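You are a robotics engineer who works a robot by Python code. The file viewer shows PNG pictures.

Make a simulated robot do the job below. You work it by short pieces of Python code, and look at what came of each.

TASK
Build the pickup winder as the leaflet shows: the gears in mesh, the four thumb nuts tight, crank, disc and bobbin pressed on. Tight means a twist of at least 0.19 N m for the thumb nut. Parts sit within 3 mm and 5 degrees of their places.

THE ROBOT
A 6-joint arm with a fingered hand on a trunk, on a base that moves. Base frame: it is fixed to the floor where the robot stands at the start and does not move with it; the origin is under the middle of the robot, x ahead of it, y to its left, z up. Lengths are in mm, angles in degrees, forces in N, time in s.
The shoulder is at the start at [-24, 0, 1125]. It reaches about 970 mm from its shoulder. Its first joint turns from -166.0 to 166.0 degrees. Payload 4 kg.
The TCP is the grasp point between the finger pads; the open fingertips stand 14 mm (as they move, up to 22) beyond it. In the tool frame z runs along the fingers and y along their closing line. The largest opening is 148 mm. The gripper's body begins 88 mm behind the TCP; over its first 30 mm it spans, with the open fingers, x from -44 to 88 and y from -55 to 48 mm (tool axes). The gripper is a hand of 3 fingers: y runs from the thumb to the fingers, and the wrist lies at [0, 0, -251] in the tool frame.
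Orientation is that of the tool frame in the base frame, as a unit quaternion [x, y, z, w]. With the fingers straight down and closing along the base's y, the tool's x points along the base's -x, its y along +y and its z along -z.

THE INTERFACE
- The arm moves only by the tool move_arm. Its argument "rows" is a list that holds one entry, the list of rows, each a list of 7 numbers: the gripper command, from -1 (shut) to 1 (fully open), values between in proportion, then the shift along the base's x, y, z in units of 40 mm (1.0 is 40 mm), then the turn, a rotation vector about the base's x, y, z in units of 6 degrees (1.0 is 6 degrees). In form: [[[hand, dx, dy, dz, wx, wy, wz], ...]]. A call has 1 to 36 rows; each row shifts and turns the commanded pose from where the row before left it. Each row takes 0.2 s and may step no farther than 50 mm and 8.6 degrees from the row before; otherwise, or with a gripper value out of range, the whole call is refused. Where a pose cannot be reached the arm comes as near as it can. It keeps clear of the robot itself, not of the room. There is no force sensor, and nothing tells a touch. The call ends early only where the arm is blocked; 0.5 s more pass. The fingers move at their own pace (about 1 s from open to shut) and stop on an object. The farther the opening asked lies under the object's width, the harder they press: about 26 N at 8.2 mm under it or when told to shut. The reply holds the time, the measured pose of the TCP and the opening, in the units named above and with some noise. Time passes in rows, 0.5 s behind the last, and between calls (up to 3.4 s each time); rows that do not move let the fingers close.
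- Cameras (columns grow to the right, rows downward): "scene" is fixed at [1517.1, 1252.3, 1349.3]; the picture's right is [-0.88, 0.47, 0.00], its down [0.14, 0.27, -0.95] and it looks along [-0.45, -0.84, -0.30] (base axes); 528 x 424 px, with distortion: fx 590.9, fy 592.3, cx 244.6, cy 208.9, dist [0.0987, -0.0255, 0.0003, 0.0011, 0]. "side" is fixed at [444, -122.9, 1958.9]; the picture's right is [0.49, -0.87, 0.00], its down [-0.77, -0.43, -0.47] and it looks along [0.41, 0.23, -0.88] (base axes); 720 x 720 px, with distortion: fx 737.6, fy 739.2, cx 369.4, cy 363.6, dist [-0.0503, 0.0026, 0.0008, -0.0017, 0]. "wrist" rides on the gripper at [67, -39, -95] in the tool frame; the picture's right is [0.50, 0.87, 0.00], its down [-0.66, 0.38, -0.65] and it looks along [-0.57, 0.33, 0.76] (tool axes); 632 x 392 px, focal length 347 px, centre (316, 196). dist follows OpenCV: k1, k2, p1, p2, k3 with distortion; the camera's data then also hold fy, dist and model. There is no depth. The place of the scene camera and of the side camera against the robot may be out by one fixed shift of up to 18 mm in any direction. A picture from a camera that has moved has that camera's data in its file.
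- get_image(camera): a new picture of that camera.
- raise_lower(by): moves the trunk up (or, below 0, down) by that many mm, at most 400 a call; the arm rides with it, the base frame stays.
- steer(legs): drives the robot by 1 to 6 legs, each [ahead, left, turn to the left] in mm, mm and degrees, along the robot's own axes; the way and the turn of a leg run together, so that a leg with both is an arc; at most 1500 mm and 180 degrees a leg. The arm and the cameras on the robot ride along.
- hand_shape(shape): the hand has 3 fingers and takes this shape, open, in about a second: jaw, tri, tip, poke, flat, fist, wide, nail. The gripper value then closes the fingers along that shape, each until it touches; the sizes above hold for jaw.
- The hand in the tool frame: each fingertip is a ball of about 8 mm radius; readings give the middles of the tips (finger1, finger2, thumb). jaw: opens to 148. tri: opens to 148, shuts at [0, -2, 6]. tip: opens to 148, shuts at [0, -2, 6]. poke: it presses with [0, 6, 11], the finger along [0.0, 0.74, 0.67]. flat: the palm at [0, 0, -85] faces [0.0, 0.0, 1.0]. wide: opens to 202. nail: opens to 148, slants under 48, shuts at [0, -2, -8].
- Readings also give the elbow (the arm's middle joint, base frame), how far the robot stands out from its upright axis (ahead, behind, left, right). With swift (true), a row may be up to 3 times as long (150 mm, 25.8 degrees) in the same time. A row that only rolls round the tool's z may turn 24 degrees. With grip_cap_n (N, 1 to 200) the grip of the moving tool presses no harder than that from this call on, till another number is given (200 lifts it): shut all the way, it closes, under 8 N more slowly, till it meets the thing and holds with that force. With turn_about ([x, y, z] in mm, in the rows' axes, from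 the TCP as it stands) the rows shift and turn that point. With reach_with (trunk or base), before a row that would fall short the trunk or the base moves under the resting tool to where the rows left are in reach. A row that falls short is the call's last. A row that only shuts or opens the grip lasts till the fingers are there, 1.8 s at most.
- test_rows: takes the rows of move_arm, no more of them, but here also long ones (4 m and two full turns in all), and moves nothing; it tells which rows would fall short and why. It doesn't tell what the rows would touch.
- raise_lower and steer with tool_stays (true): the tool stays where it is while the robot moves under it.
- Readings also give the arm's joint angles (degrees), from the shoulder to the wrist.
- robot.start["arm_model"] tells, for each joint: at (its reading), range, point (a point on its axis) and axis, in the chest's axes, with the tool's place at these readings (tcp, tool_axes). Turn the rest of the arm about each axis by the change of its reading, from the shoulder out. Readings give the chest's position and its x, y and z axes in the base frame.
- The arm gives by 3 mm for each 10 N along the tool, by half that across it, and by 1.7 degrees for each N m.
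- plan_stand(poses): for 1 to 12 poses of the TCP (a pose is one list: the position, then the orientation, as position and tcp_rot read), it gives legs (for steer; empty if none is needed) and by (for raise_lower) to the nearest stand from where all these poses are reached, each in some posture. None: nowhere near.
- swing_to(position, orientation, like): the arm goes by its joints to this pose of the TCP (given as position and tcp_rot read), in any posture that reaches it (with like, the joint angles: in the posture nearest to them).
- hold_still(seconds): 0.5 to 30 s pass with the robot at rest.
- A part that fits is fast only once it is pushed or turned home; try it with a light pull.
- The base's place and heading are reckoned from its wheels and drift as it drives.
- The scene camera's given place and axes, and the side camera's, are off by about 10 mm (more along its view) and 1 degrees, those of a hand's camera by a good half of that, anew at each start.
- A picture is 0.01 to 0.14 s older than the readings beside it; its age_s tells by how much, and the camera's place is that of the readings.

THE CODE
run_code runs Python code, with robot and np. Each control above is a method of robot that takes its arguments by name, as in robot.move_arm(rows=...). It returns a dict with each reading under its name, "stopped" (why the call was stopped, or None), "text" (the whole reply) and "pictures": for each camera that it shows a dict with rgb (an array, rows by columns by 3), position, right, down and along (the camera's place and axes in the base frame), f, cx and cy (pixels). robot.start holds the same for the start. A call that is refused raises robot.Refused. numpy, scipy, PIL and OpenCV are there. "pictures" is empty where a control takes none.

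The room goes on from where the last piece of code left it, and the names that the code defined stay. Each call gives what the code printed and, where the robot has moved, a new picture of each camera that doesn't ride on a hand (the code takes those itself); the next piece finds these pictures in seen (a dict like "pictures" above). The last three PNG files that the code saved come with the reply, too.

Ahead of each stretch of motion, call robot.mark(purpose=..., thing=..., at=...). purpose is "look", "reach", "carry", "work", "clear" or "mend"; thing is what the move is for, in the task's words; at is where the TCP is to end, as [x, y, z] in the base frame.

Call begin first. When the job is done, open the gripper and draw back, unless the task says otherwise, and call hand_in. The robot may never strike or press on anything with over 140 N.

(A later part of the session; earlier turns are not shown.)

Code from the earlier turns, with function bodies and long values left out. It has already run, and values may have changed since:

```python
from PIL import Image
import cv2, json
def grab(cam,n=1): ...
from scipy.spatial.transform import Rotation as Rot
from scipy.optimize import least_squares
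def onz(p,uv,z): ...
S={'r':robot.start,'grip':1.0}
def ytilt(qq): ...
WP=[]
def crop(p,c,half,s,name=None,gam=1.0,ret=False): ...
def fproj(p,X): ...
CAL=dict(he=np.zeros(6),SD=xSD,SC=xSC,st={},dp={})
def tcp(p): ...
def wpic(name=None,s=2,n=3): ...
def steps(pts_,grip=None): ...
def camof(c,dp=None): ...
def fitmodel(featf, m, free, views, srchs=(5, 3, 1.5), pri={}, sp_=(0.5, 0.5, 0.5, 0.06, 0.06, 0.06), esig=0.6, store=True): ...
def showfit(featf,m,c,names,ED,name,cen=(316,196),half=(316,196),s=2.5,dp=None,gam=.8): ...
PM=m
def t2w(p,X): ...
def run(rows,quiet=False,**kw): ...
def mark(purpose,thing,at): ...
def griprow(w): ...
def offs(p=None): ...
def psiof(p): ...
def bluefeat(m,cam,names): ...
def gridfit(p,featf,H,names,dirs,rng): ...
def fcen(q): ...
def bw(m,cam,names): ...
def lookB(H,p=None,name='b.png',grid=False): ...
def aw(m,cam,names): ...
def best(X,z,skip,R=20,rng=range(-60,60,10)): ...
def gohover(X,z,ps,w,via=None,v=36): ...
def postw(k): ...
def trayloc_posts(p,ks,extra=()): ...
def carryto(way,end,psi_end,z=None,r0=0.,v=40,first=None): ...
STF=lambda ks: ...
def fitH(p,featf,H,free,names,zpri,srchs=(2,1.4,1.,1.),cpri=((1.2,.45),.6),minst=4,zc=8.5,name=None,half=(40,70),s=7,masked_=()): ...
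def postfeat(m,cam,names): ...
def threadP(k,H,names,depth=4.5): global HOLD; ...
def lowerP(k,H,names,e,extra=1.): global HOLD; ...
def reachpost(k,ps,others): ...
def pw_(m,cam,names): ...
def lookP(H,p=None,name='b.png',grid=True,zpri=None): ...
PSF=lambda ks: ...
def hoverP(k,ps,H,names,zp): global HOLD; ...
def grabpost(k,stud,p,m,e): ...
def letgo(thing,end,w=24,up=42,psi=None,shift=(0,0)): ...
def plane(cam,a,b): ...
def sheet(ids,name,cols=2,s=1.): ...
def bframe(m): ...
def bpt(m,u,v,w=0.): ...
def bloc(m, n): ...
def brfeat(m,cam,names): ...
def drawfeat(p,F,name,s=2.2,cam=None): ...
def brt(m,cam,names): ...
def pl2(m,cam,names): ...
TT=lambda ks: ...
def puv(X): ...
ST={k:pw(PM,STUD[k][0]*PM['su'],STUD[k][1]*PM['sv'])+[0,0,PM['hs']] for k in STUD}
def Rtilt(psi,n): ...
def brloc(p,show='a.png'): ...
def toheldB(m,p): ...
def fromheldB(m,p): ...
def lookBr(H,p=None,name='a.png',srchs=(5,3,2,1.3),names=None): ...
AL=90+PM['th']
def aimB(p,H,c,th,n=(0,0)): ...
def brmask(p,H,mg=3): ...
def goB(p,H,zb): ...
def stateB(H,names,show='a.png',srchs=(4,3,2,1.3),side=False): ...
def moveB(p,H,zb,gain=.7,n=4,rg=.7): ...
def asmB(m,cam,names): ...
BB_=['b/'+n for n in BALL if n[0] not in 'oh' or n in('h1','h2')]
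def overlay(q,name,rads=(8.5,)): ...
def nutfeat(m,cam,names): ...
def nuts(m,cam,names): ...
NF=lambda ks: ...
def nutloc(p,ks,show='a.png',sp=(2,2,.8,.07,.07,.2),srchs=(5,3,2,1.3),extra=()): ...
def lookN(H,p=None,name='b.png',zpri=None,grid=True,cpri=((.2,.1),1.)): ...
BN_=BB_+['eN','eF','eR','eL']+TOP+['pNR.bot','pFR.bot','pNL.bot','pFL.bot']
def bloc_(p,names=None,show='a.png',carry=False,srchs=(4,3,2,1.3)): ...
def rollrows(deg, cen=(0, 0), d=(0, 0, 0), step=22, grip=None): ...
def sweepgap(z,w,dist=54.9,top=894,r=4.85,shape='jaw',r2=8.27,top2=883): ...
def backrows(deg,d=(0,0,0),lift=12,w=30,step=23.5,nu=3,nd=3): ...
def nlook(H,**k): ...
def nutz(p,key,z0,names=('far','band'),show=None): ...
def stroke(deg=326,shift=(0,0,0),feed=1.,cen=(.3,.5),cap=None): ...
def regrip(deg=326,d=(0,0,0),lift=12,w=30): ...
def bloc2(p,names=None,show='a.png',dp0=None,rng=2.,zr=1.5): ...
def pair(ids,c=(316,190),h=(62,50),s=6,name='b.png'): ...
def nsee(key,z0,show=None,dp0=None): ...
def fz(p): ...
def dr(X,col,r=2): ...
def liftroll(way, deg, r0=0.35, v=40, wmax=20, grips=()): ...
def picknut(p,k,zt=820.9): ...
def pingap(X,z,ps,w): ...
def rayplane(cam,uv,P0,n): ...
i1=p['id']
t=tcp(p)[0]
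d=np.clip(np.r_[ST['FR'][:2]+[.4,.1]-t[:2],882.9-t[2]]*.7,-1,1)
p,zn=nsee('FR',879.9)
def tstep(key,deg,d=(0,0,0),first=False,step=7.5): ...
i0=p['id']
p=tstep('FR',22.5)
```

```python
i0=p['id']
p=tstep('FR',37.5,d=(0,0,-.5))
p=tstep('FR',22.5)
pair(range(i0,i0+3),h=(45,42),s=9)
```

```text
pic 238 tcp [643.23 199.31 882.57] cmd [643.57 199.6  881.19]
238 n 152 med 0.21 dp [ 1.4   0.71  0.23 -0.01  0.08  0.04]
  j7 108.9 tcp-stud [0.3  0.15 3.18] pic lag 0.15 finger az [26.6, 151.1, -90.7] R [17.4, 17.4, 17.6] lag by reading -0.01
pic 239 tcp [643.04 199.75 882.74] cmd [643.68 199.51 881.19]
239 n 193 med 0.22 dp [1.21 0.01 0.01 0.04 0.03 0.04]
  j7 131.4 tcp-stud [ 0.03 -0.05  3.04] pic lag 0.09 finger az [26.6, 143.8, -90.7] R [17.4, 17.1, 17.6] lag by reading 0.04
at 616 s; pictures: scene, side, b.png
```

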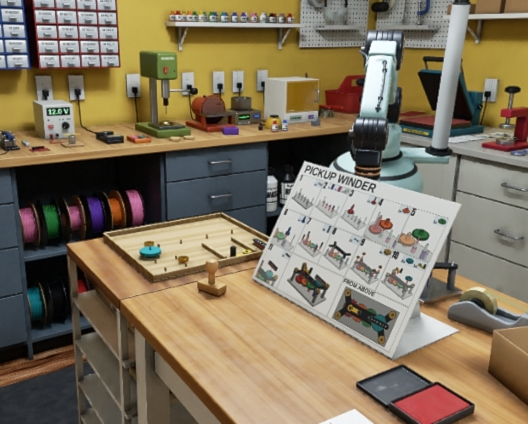

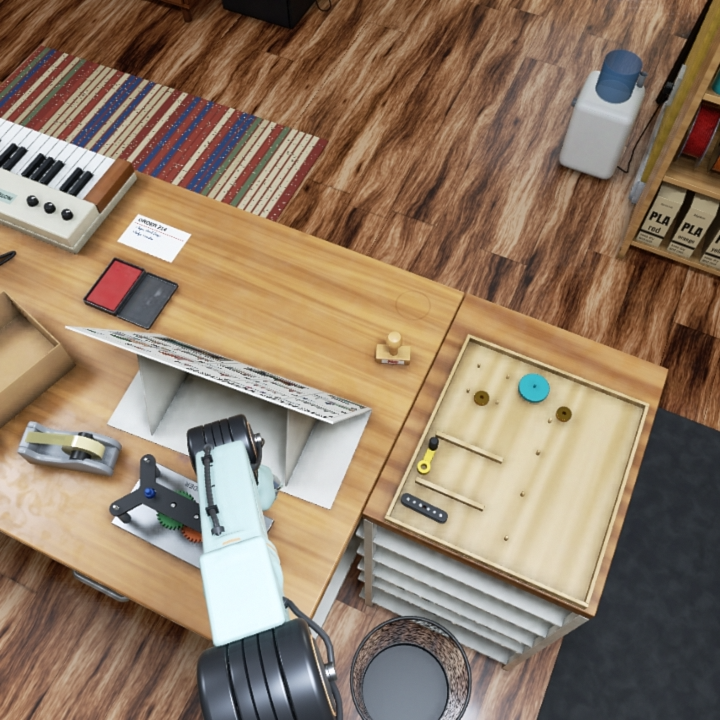

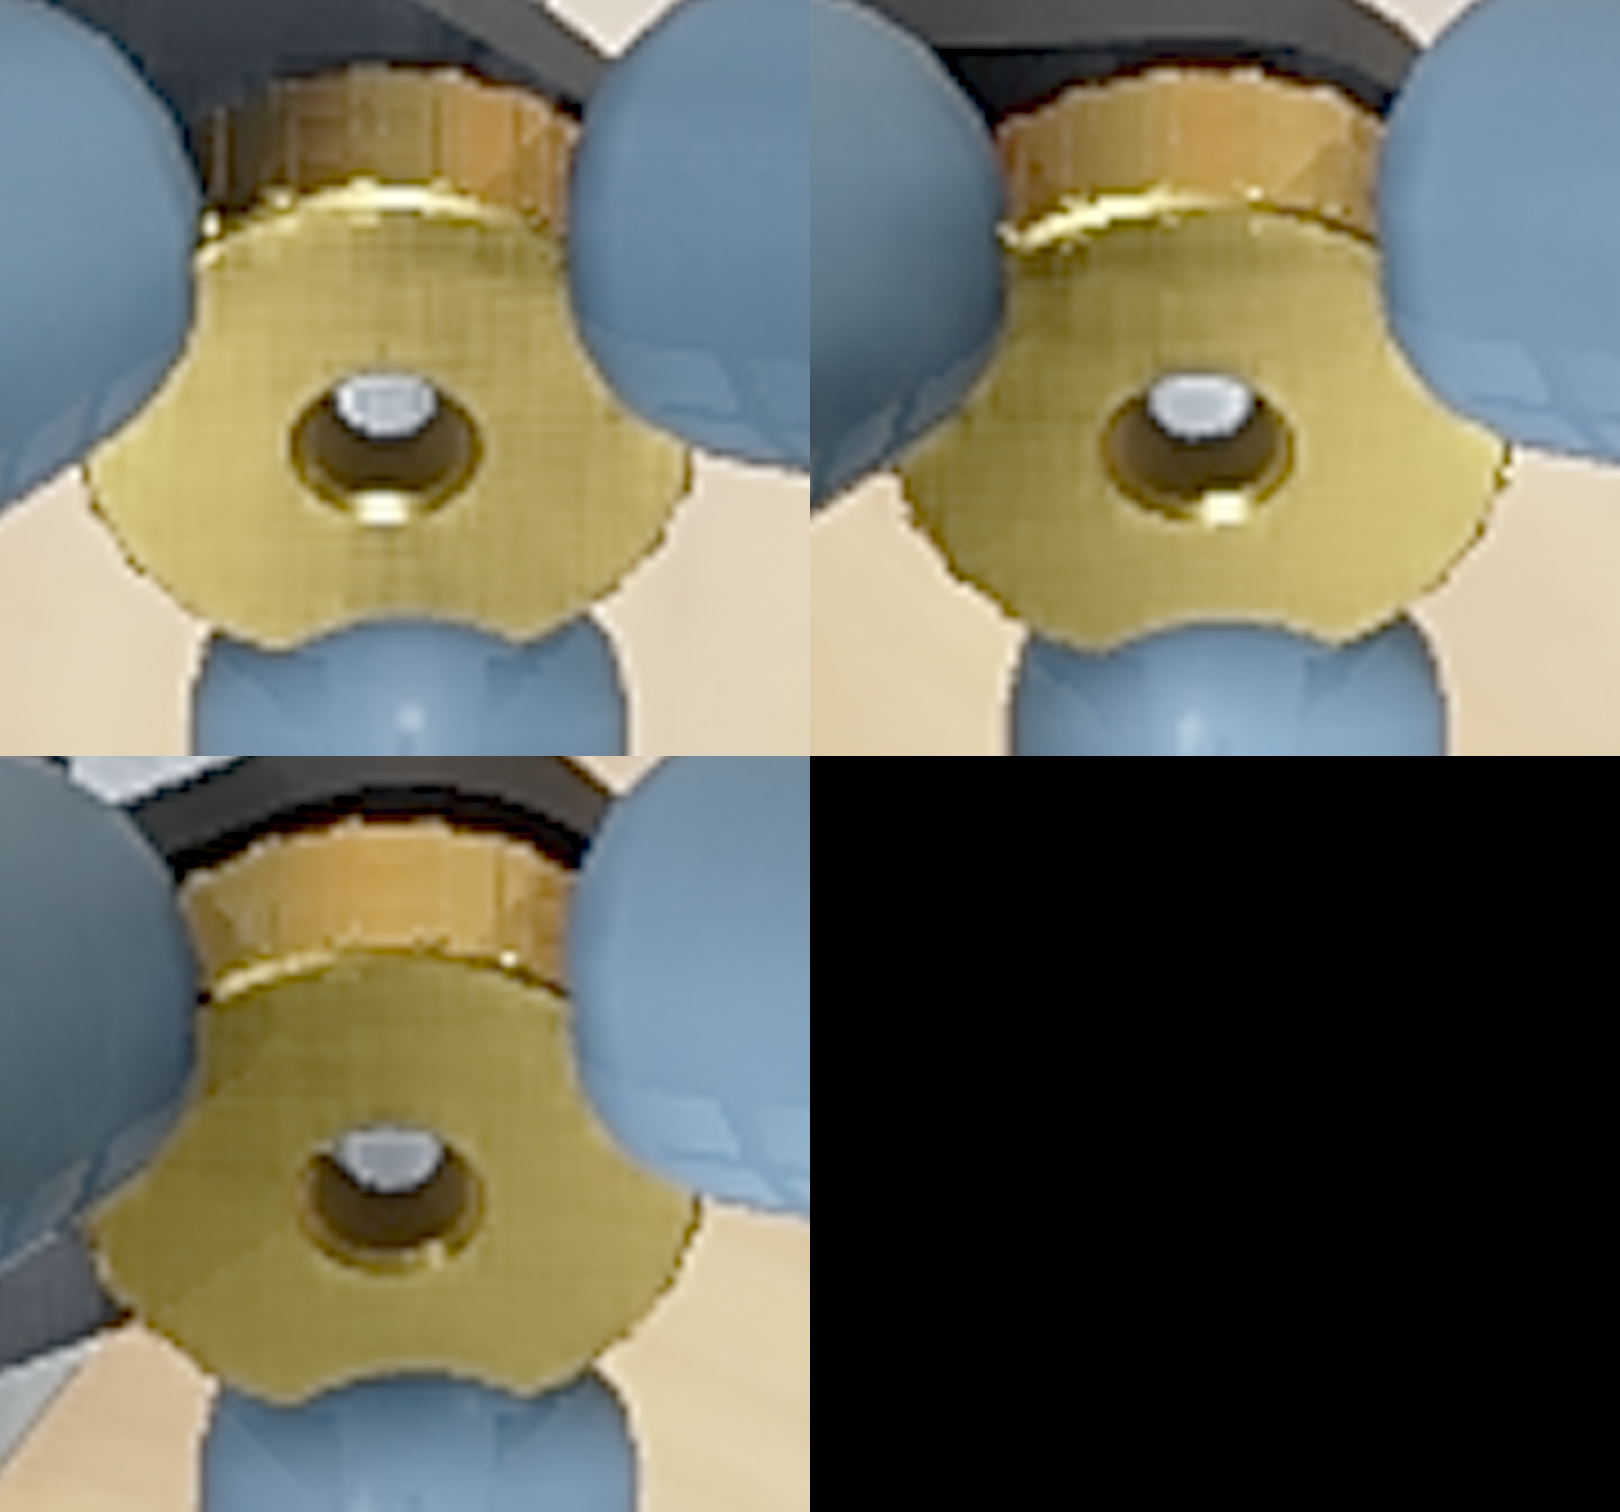

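```python
i0=p['id']
p=tstep('FR',36)
pair(range(i0,i0+2),h=(45,42),s=9)
```

```text
pic 240 tcp [643.42 199.52 882.46] cmd [643.76 199.31 881.19]
240 n 151 med 0.21 dp [ 0.64  0.17  0.22 -0.07 -0.03  0.07]
  j7 166.7 tcp-stud [-0.1  -0.4   2.93] pic lag 0.82 finger az [26.6, 143.8, -90.3] R [17.4, 17.1, 18.0] lag by reading 0.79
at 617 s; pictures: scene, side, b.png
```

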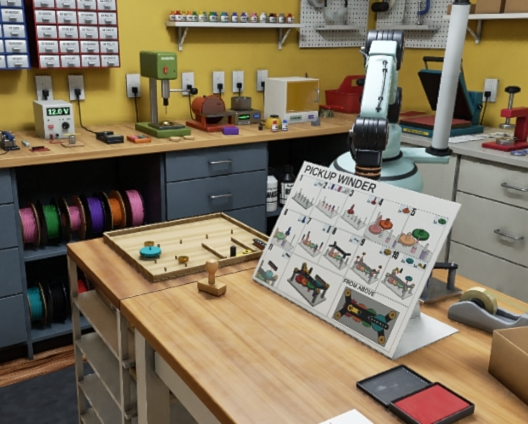

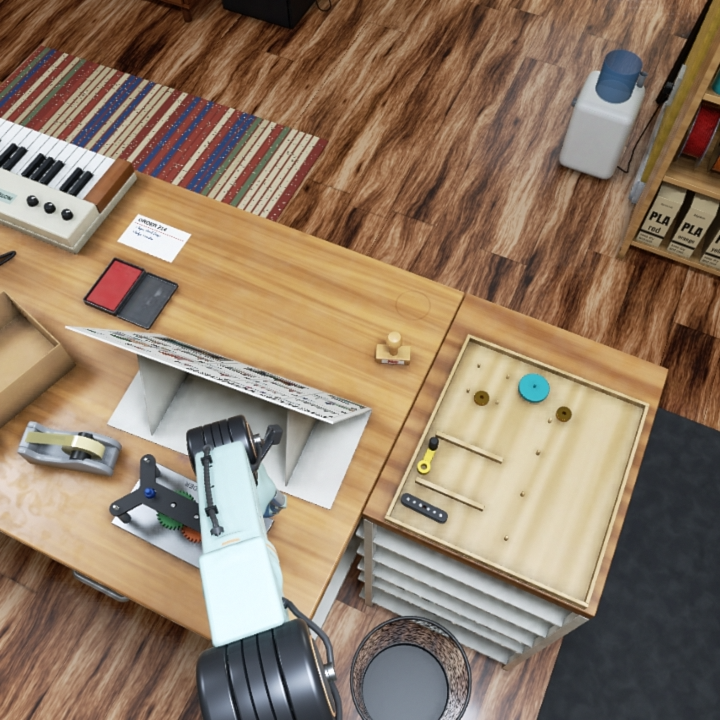

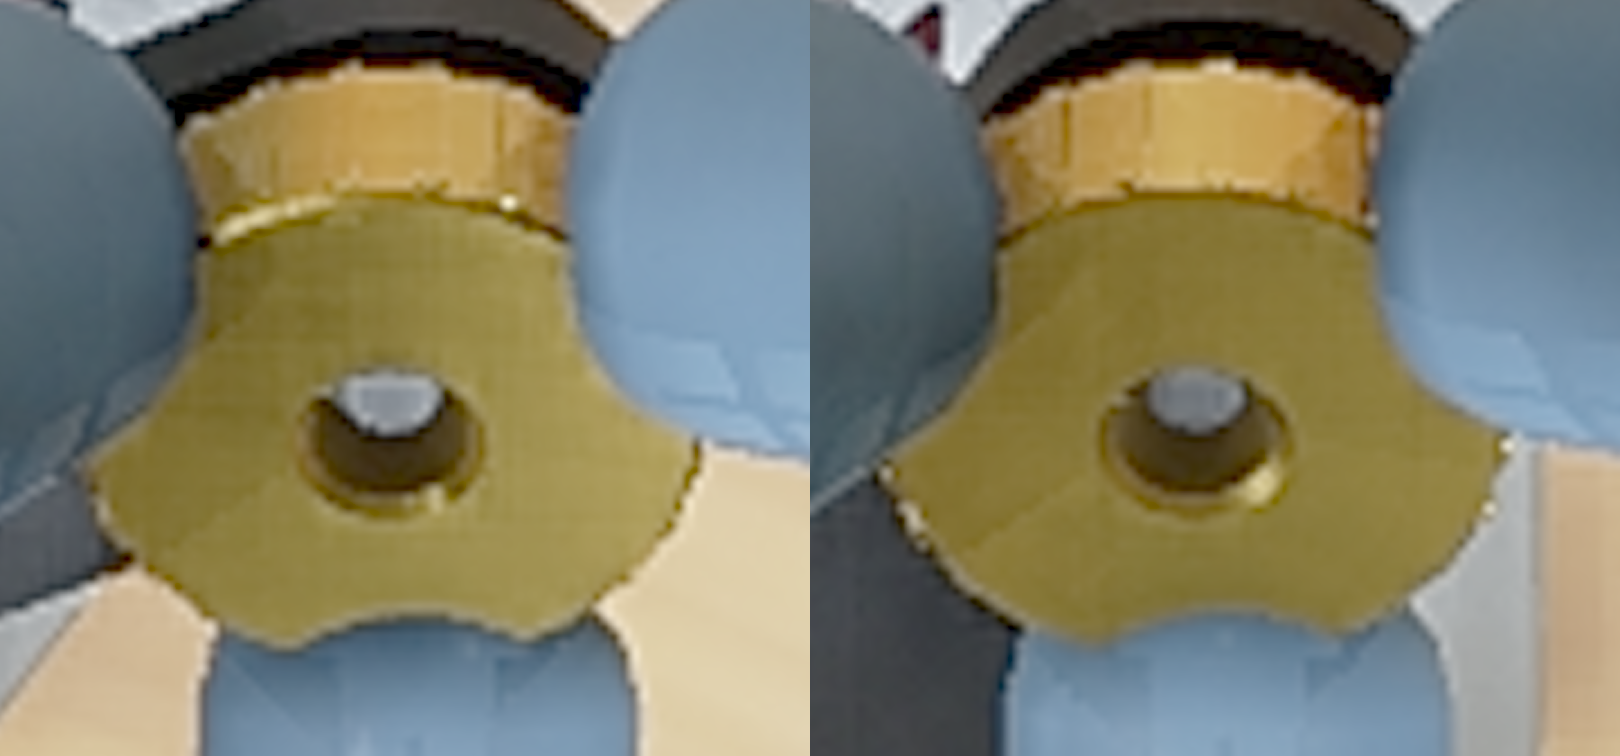

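```python
run(griprow(33)); p=wpic(); bloc2(p); print('pic lag %.2f'%((psiof(p)-ytilt(S['cR'].as_quat())[0]+180)%360-180)); fz(p); print(tcp(p)[0],offs(p)); nutz(p,'FR',879.6,('far','band')); pair([240,241],h=(45,42),s=9)
```

```text
t 618.3 pos [681.6, 180.5, 880.8] yaw/tilt [147.23   0.05  -0.25] w 32.2 j [8.6, 48.2, 0.0, 70.4, 1.4, 53.6, 167.2] base [251.7, -246.7, 53.8]  
pic 241 tcp [644.58 199.69 880.78] cmd [643.76 199.31 881.19]
241 n 161 med 0.26 dp [ 0.42  0.28  0.5  -0.08  0.05  0.05]
pic lag 0.21
finger az [30.7, 148.2, -90.5] R [24.7, 23.2, 24.0] lag by reading 0.18
[644.92 199.78 881.34] [1.16 0.47 0.15]
fit {'x': 644.3, 'y': 199.89, 'z': 879.93} n 38 med 0.21
at 618 s; pictures: scene, side, a.png, b.png
```

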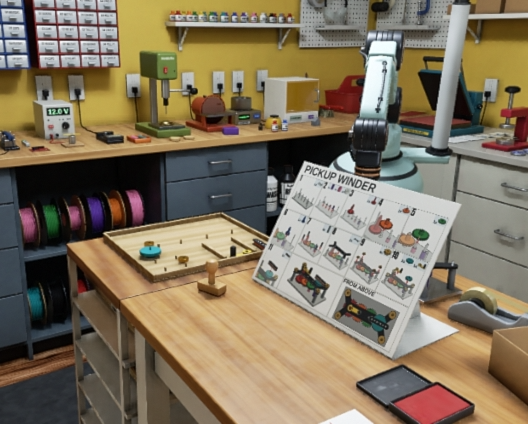

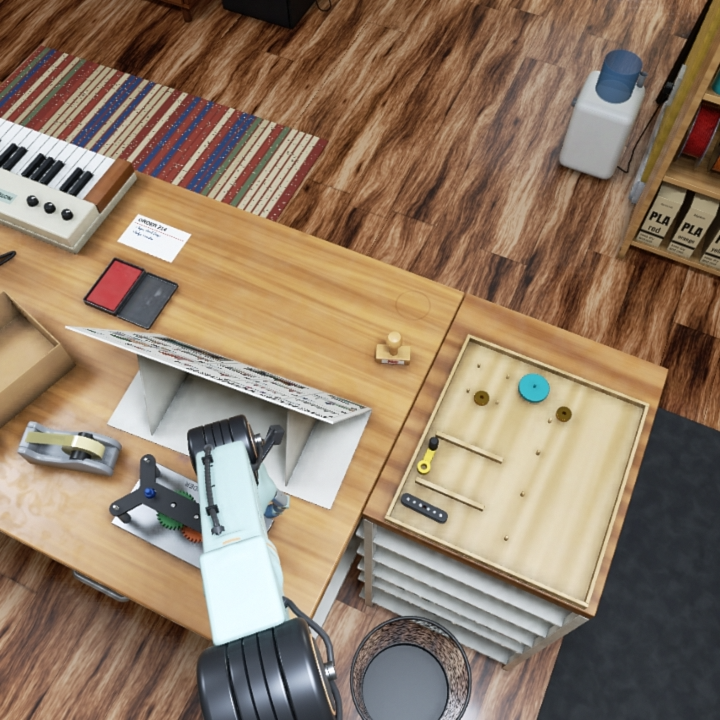

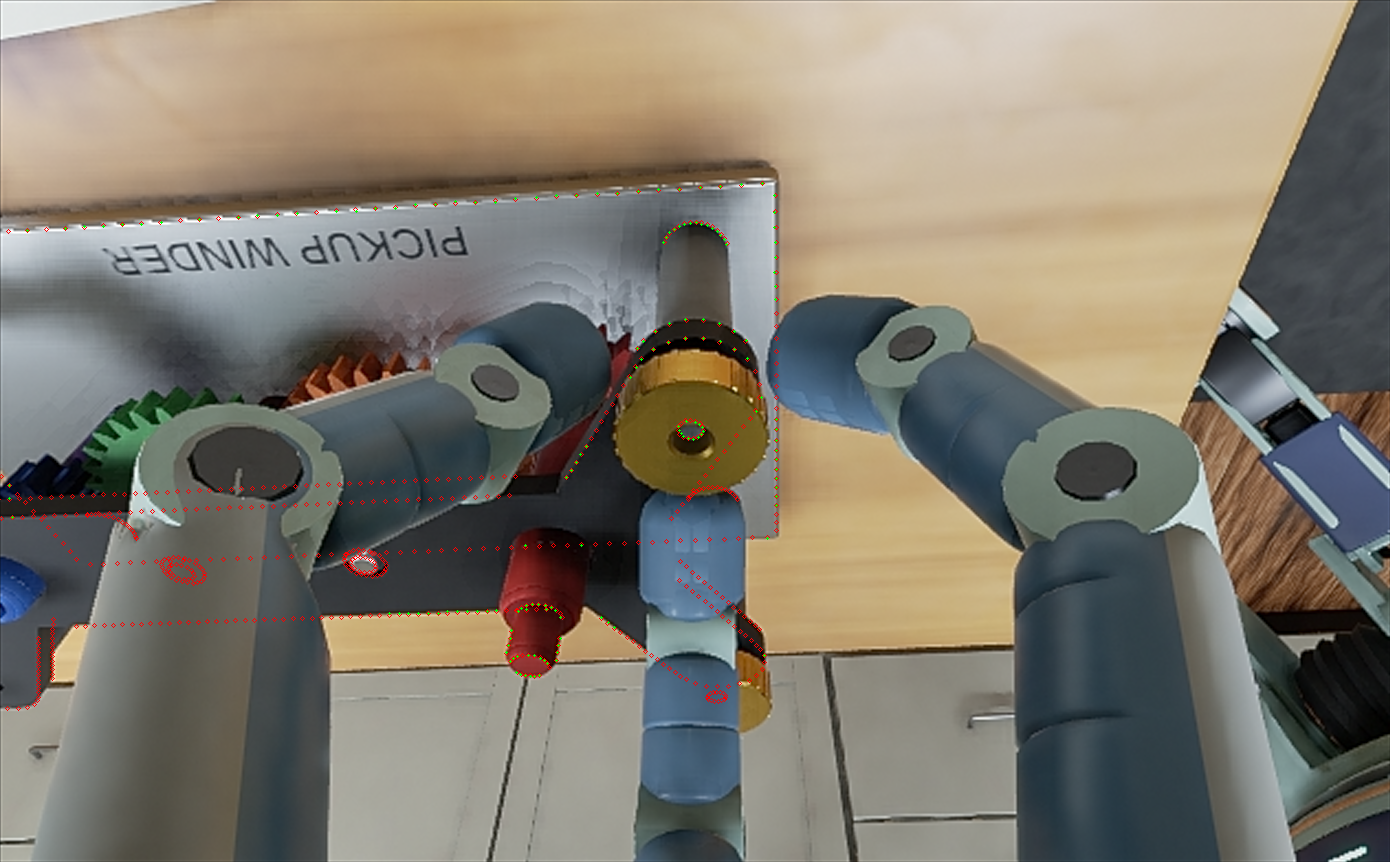

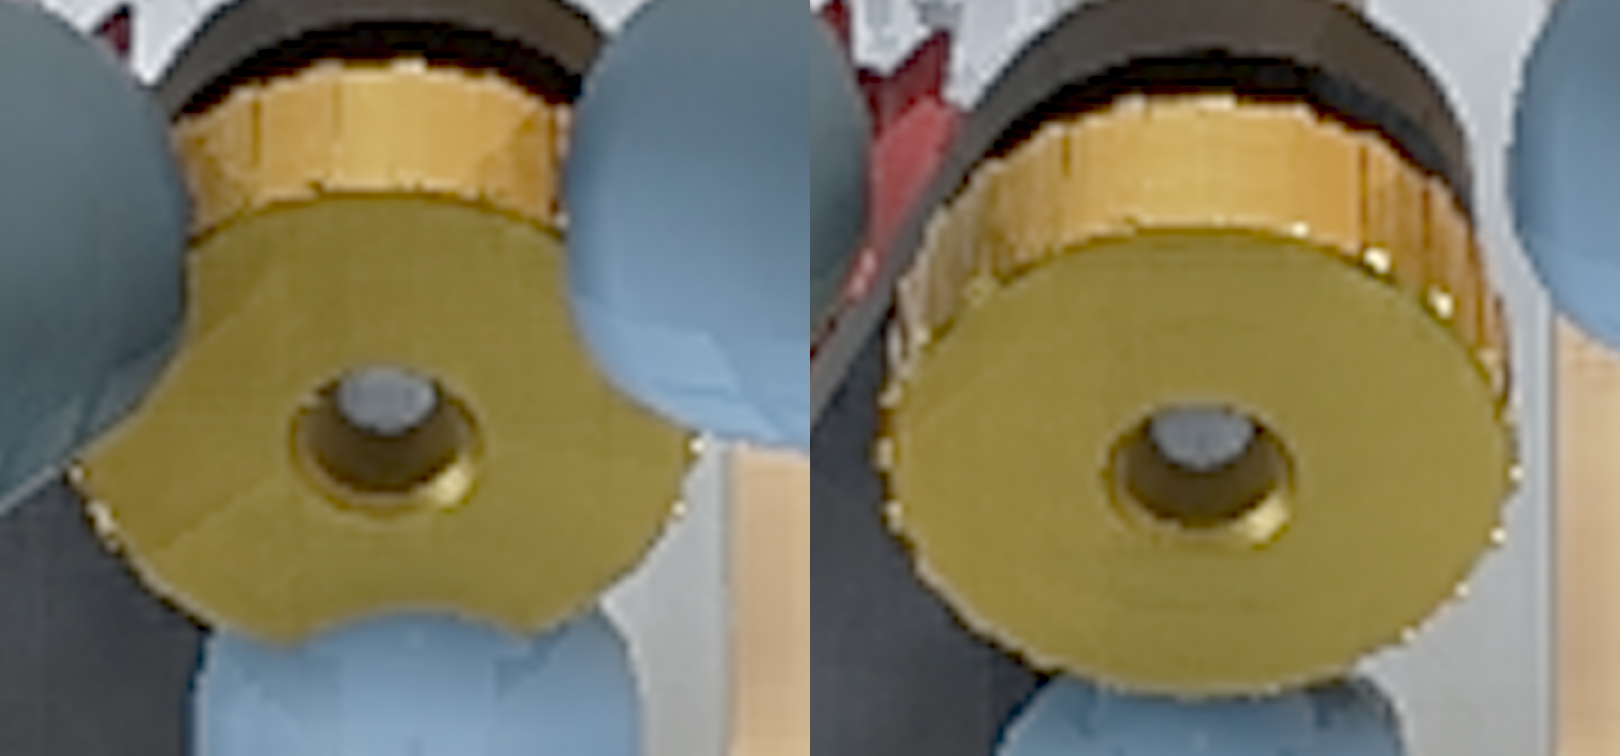

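```python
run(backrows(69,d=(-.3,0,.9),lift=3,w=33,step=18,nu=1,nd=2),swift=True)
run(griprow(None)); q=wpic(); i0=q['id']; fz(q)
p=tstep('FR',22.5); p=tstep('FR',22.5)
pair(range(i0,i0+3),h=(45,42),s=9)
```

```text
t 619.5 pos [681.2, 181.2, 882.5] yaw/tilt [-143.75    0.11    0.04] w 32.8 j [8.6, 48.2, 0.0, 70.3, 1.5, 53.9, 98.1] base [251.7, -246.7, 53.8]  
t 621.1 pos [681.1, 181.0, 882.2] yaw/tilt [-144.      0.22    0.07] w 17.9 j [8.6, 48.1, 0.0, 70.4, 1.5, 53.9, 98.4] base [251.7, -246.7, 53.8]  
pic 242 tcp [644.32 200.14 881.93] cmd [643.46 199.31 882.09]
finger az [30.7, 147.1, -89.6] R [16.3, 14.5, 15.3] lag by reading -0.05
pic 243 tcp [643.82 200.81 881.94] cmd [643.59 199.24 882.09]
243 n 159 med 0.22 dp [ 0.57  0.1   0.01 -0.02  0.1   0.  ]
  j7 120.8 tcp-stud [0.03 0.99 2.38] pic lag 0.08 finger az [10.6, 129.4, -89.6] R [16.4, 15.1, 15.3] lag by reading -0.00
pic 244 tcp [643.14 200.96 885.58] cmd [643.68 199.13 882.09]
244 n 61 med 0.32 dp [-1.58  1.63  0.59  0.01  0.   -0.  ]
  j7 143.4 tcp-stud [-2.74  2.61  6.47] pic lag 0.08 finger az [-160.5, 92.5, -85.1] R [14.1, 7.0, 4.7] lag by reading 0.12
at 623 s; pictures: scene, side, b.png
```

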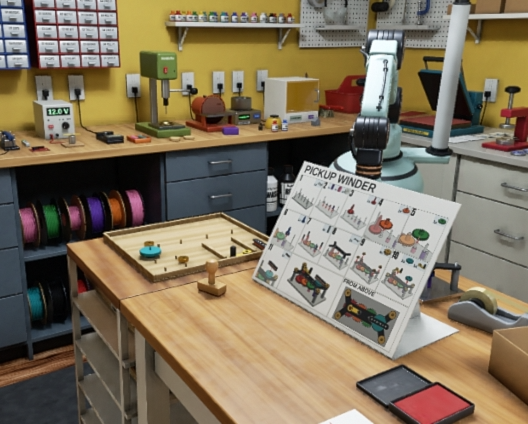

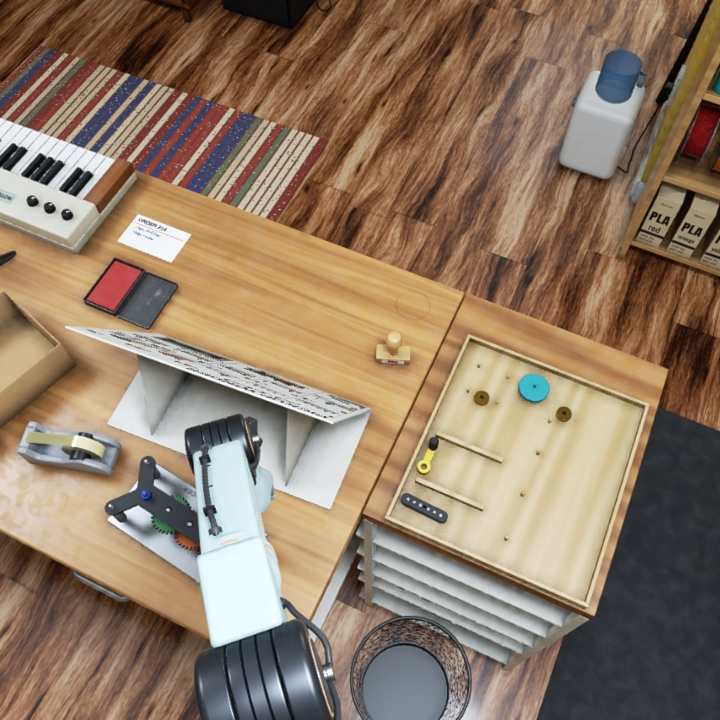

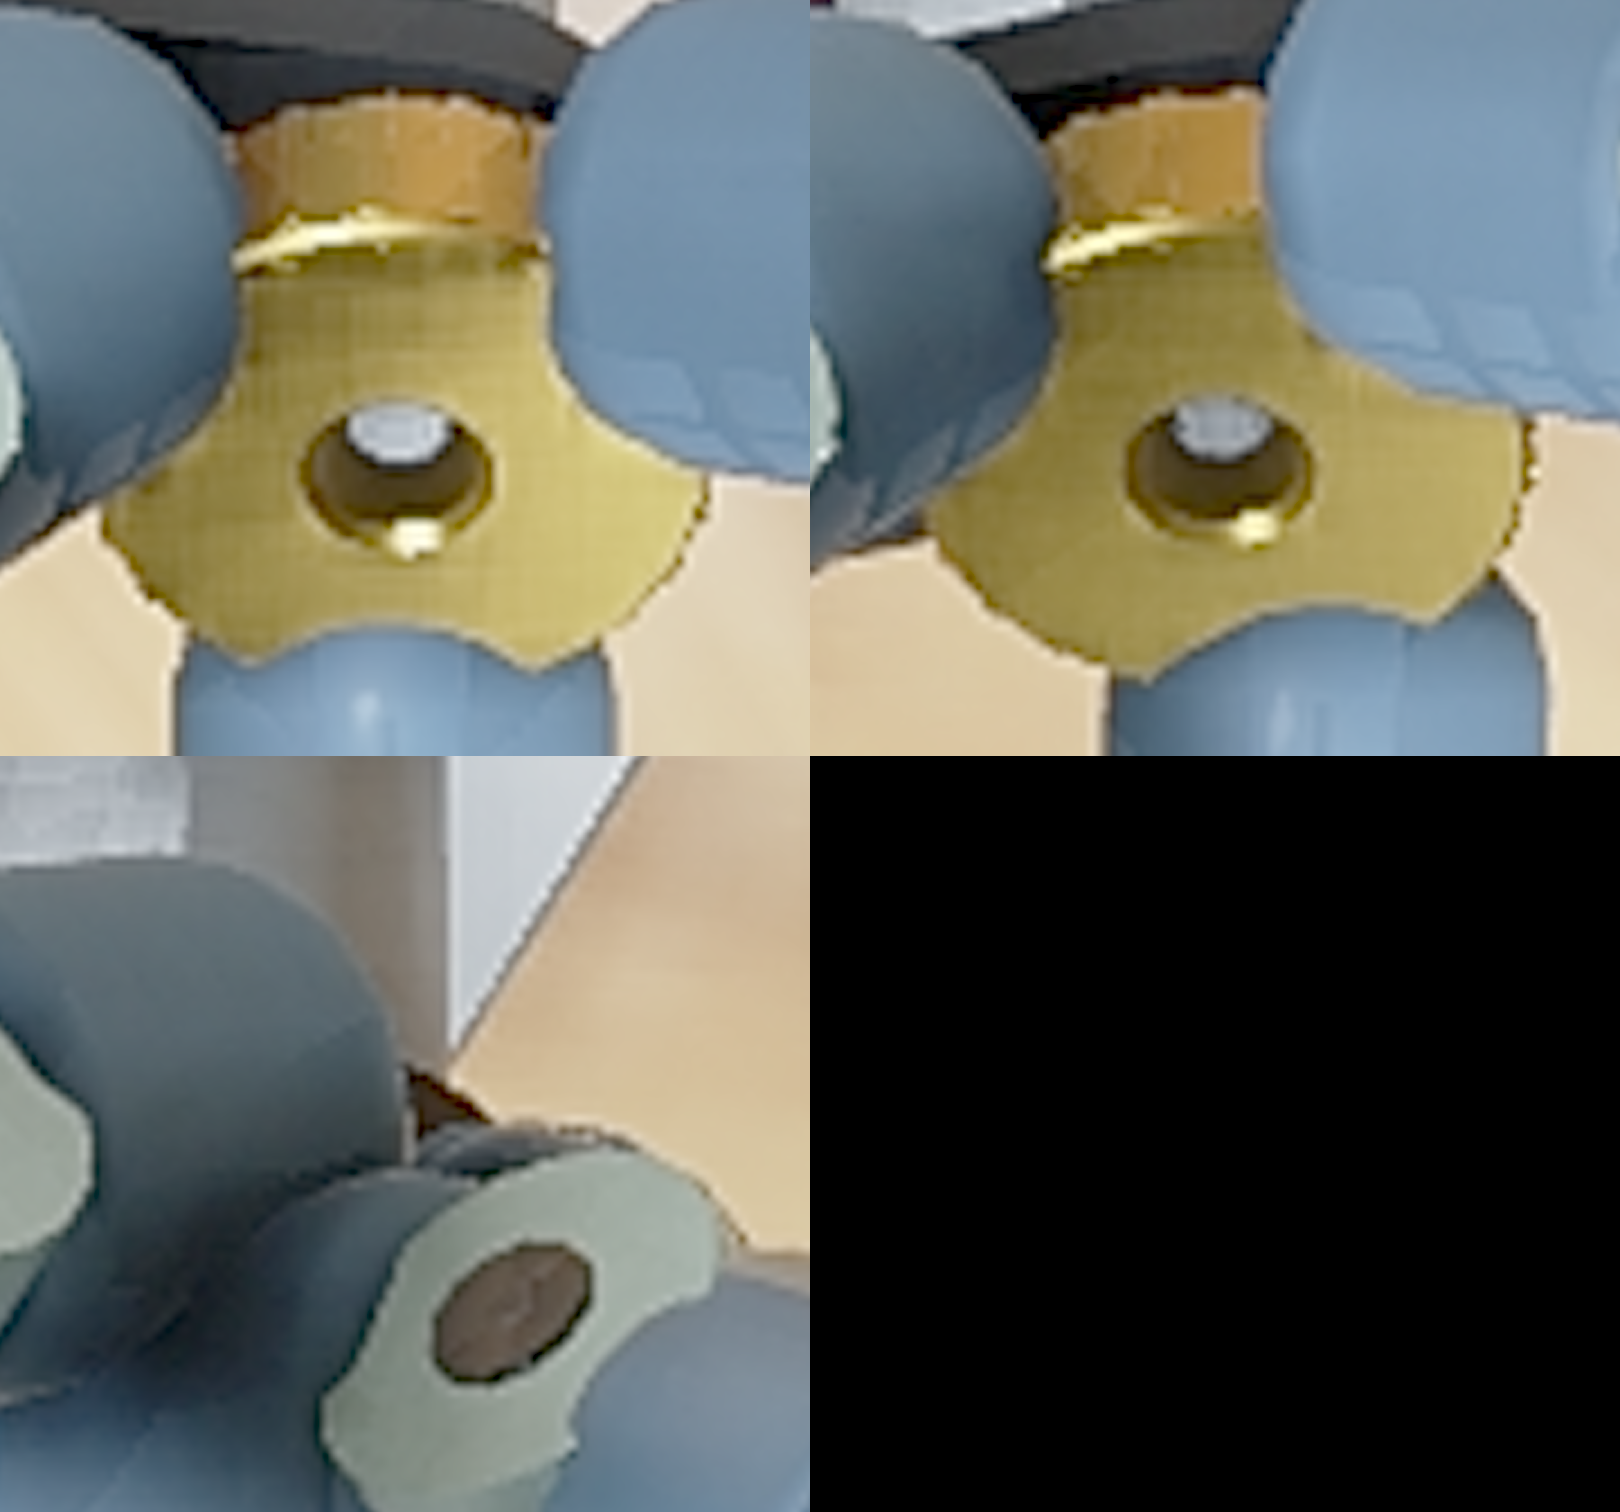

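```python
print(S['r']['text'])
Image.fromarray(WP[244]['rgb']).resize((1264,784),Image.LANCZOS).save('a.png')
def sidecrop(c=(190,520),h=(110,95),s=6,name='c.png',feat=True):
    cam=dict(camof('SD')); q=grab('side',4); cam['rgb']=q['rgb']; cam['f32']=q['rgb'].astype(np.float32)
    im,M=crop(cam,c,h,s,gam=.8,ret=True)
    if feat:
        F=asmB({},cam,['eN','eF','eR','eL']+[n for n in BB_ if not n.endswith('_')])
        for X,_ in F.values():
            for a in fproj(cam,X)@M[:,:2].T+M[:,2]: cv2.circle(im,(int(a[0]),int(a[1])),1,(255,0,0),-1)
    Image.fromarray(im).save(name); return cam,M
cam,M=sidecrop()
```

```text
time_s: 623.4
position: [679.9, 181.9, 884.5]
tcp_rot: [0.997, -0.077, 0.002, -0.002]
width: 8.9
shape: jaw
fingertips: [[-13.3, -4.7, -11.2], [-0.3, 7.0, 1.1], [0.4, -4.7, 1.7]]
joint angles: [8.5, 47.8, 0.0, 70.4, 1.4, 54.0, 143.4]
elbow: [463.1, -32.3, 1305.8]
joints allow a turn about the tool's z of: [30.0, -310.0]
trunk travel left (down, up): [-275.0, 42.0]
robot x, y, heading: [251.5, -246.5, 53.8]
stands out: [695.0, 278.0, 353.0, 260.0]
chest position: [217.3, -292.0, 1129.6]
chest axes: [[0.5858, 0.7996, -0.1322], [-0.8067, 0.591, -0.0006], [0.0776, 0.1071, 0.9912]]
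at 623 s; pictures: a.png, c.png
```

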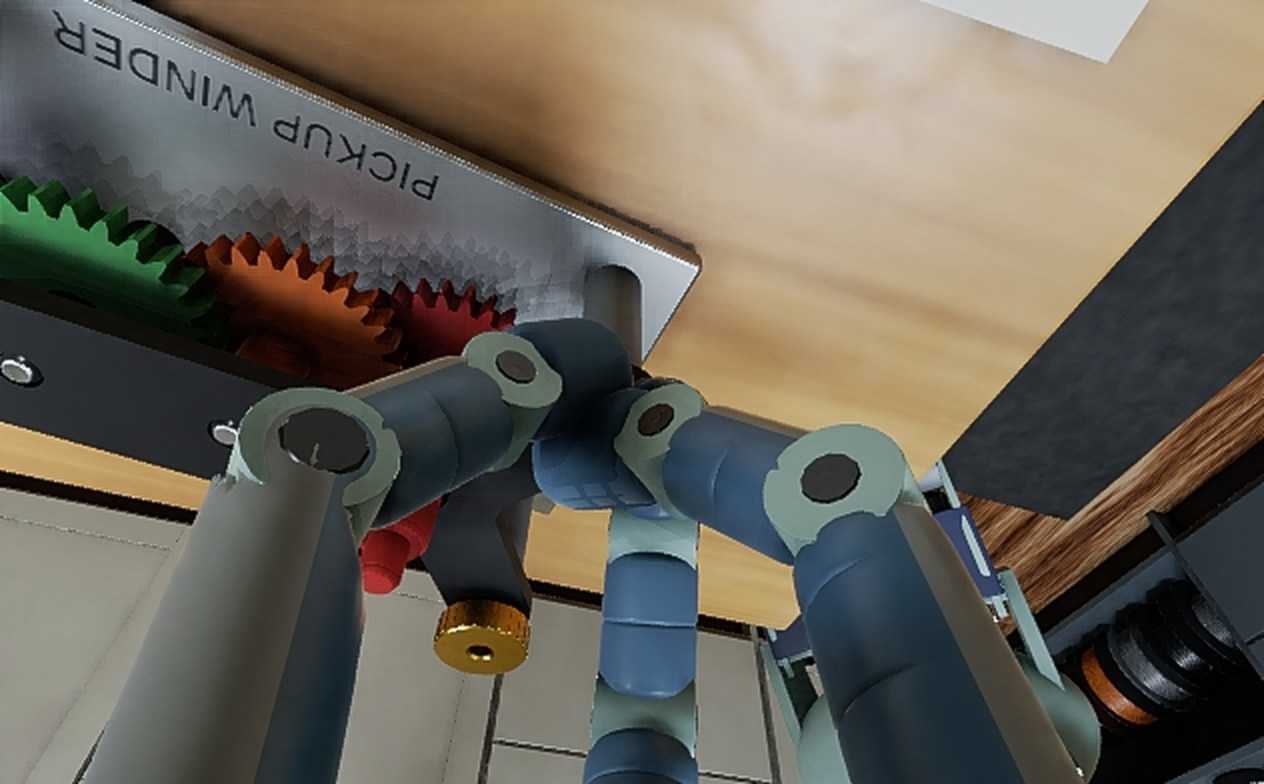

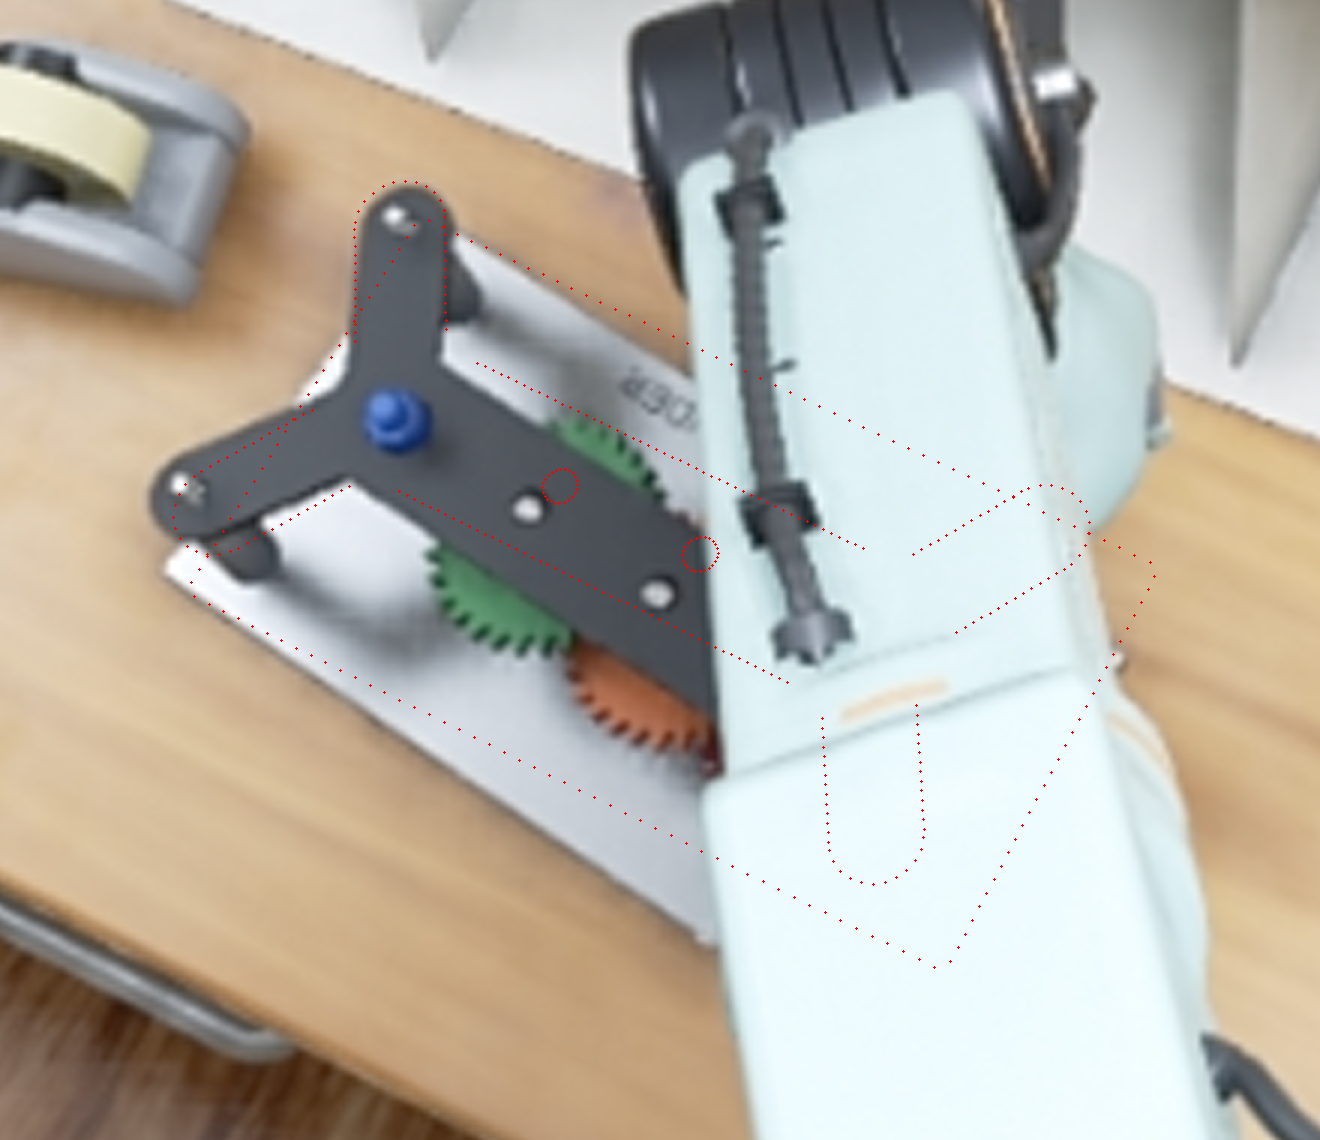

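```python
asmB0=asmB; ST0={k:v.copy() for k,v in ST.items()}; PC0=np.array([PM['x'],PM['y'],0.]); PLT=dict(px=0.,py=0.,pa=0.)
def PW(X,m=None):
    m=m or PLT; return Rot.from_euler('z',m['pa'],degrees=True).apply(np.array(X,float)-PC0)+PC0+[m['px'],m['py'],0]
def asmB(m,cam,names):
    q=m if 'pa' in m else PLT; Ri=Rot.from_euler('z',-q['pa'],degrees=True); c=dict(cam)
    c['position']=Ri.apply(cam['position']-PC0-[q['px'],q['py'],0])+PC0
    for k in('right','down','along'): c[k]=Ri.apply(cam[k])
    return {n:(PW(a,q),PW(b_,q)) for n,(a,b_) in asmB0(m if 'ju' in m else {},c,names).items()}
# first guess from the side picture
pts={'FL':(397,216),'NL':(183,486)}; Mi=cv2.invertAffineTransform(M)
W_={k:onz(cam,Mi@np.r_[v,1],876.) for k,v in pts.items()}; W_['a1']=onz(cam,Mi@np.r_[657,594,1],866.7); W_['a2']=onz(cam,Mi@np.r_[528,508,1],866.7); print(W_)
u=np.array([np.cos(np.radians(AL)),np.sin(np.radians(AL)),0]); O_={'FL':ST0['FL'],'NL':ST0['NL'],'a1':PC0-21.1*u,'a2':PC0+21.1*u}
s_=least_squares(lambda x:np.concatenate([(PW(O_[k],dict(px=x[0],py=x[1],pa=x[2]))-W_[k])[:2] for k in O_]),[0,0,0]); print(s_.x,s_.fun.round(1))
PLT.update(px=s_.x[0],py=s_.x[1],pa=s_.x[2]); CAL['dp'][244]=np.array([.6,.2,.2,0,0,0.])
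m,ED,dps=fitmodel(asmB,dict(PLT),['px','py','pa'],{244:BN_},srchs=(8,6,4,2,1.3),sp_=(.3,.3,.6,.08,.08,.05)); print(m); PLT.update(m)
showfit(asmB,{},244,BN_,ED[244],'a.png',s=2.2); ST={k:PW(v) for k,v in ST0.items()}; print(ST,tcp(WP[244])[0]); print([t2w(WP[244],np.array(f)*[-1,1,-1]).round(1) for f in S['r']['fingertips']])
```

```text
{'FL': array([629.55, 391.46, 876.  ]), 'NL': array([543.6 , 394.99, 876.  ]), 'a1': array([582.31, 275.9 , 866.7 ]), 'a2': array([584.13, 317.97, 866.7 ])}
[-10.61   2.38  -6.69] [-0.   0.9  0.3  0.5 -0.  -0.7 -0.3 -0.6]
244 n 182 med 0.18 dp [ 0.01  0.    0.18  0.03  0.03 -0.  ]
{'px': np.float64(-12.528035315543983), 'py': np.float64(1.9824660398551166), 'pa': np.float64(-5.5924484736449465)}
{'NR': array([536.58, 198.95, 876.19]), 'FR': array([622.27, 197.41, 876.19]), 'NL': array([540.08, 394.32, 876.19]), 'FL': array([625.77, 392.78, 876.19])} [643.1  201.01 885.78]
[array([630.3, 206.9, 897. ]), array([642.1, 194.1, 884.7]), array([643.9, 205.7, 884.1])]
at 623 s; pictures: a.png
```

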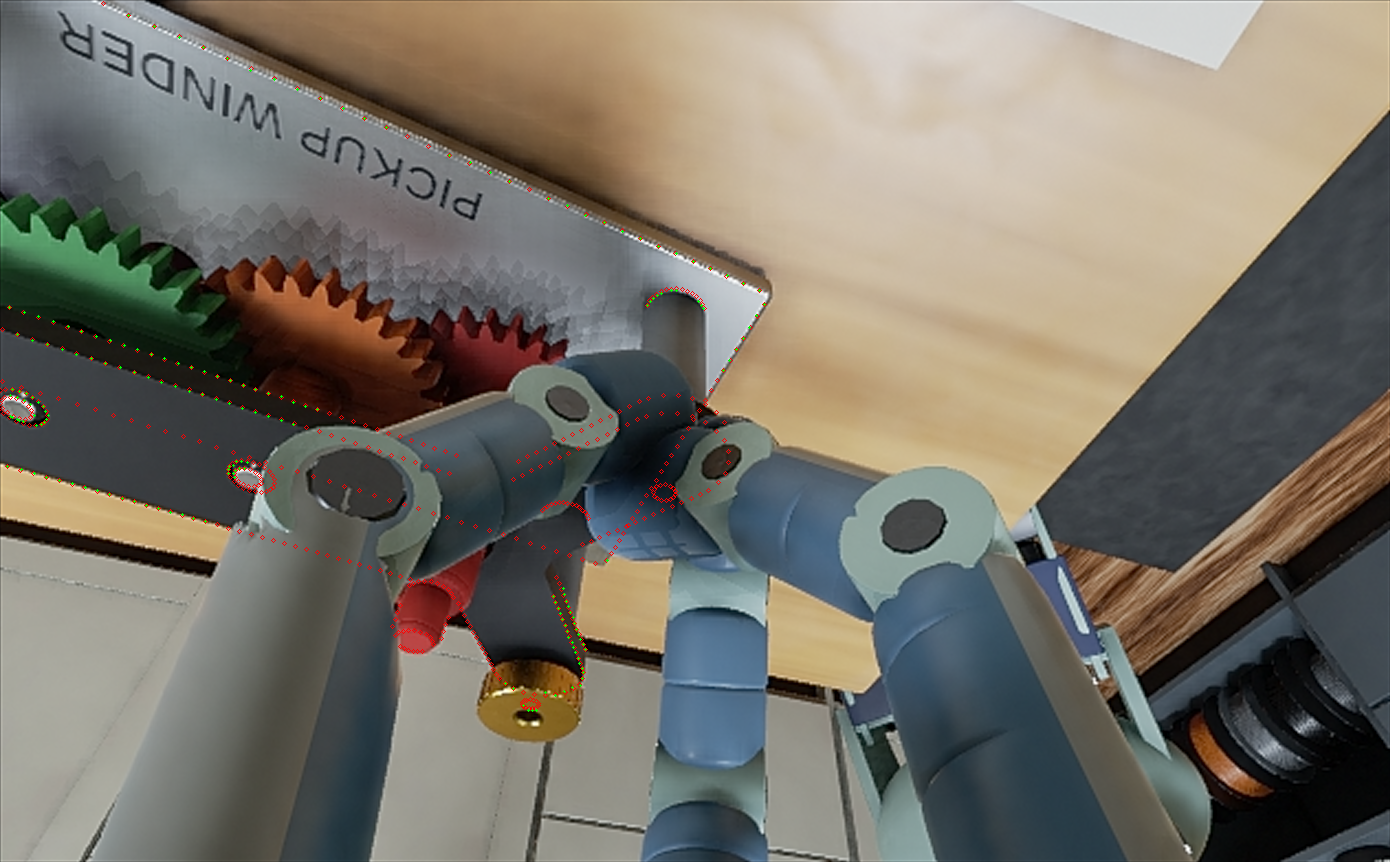

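```python
mark('mend','thumb nut',[622.3,197.4,882.5])
c=S['cp'].copy(); T=np.array([ST['FR'][0]-.6,ST['FR'][1]-.5,900.])
run(steps([c+[.5,0,7],c+[.5,0,16],c+[0,0,24]]))
run(liftroll([T+[10,1,8],T],100,r0=0.,v=12,wmax=16,grips=[(0,33)]),swift=True)
p=wpic(); bloc2(p,dp0=[.6,.2,.2,0,0,0],rng=3); fz(p); print(tcp(p)[0],offs(p)); nutz(p,'FR',879.7,('far','band'),show='b.png')
```

```text
t 625.3 pos [680.5, 181.8, 907.2] yaw/tilt [171.17   0.23  -0.02] w 0.1 j [8.6, 46.1, 0.0, 70.0, 1.4, 56.3, 143.4] base [251.7, -246.7, 53.8]  
t 627.5 pos [656.1, 179.7, 900.9] yaw/tilt [-88.7    0.08   0.08] w 34.0 j [7.1, 44.3, 0.0, 75.1, 1.2, 53.2, 44.8] base [251.7, -246.7, 53.8]  
pic 245 tcp [620.63 197.87 899.9 ] cmd [621.67 196.91 900.  ]
245 n 145 med 0.25 dp [-0.9   1.03 -0.31  0.01 -0.06  0.07]
finger az [29.2, 149.4, -89.3] R [24.0, 24.7, 24.0] lag by reading 0.25
[619.85 198.93 899.61] [-1.82  2.02 -0.39]
fit {'x': 622.26, 'y': 197.35, 'z': 880.08} n 37 med 0.23
at 627 s; pictures: scene, side, a.png, b.png
```

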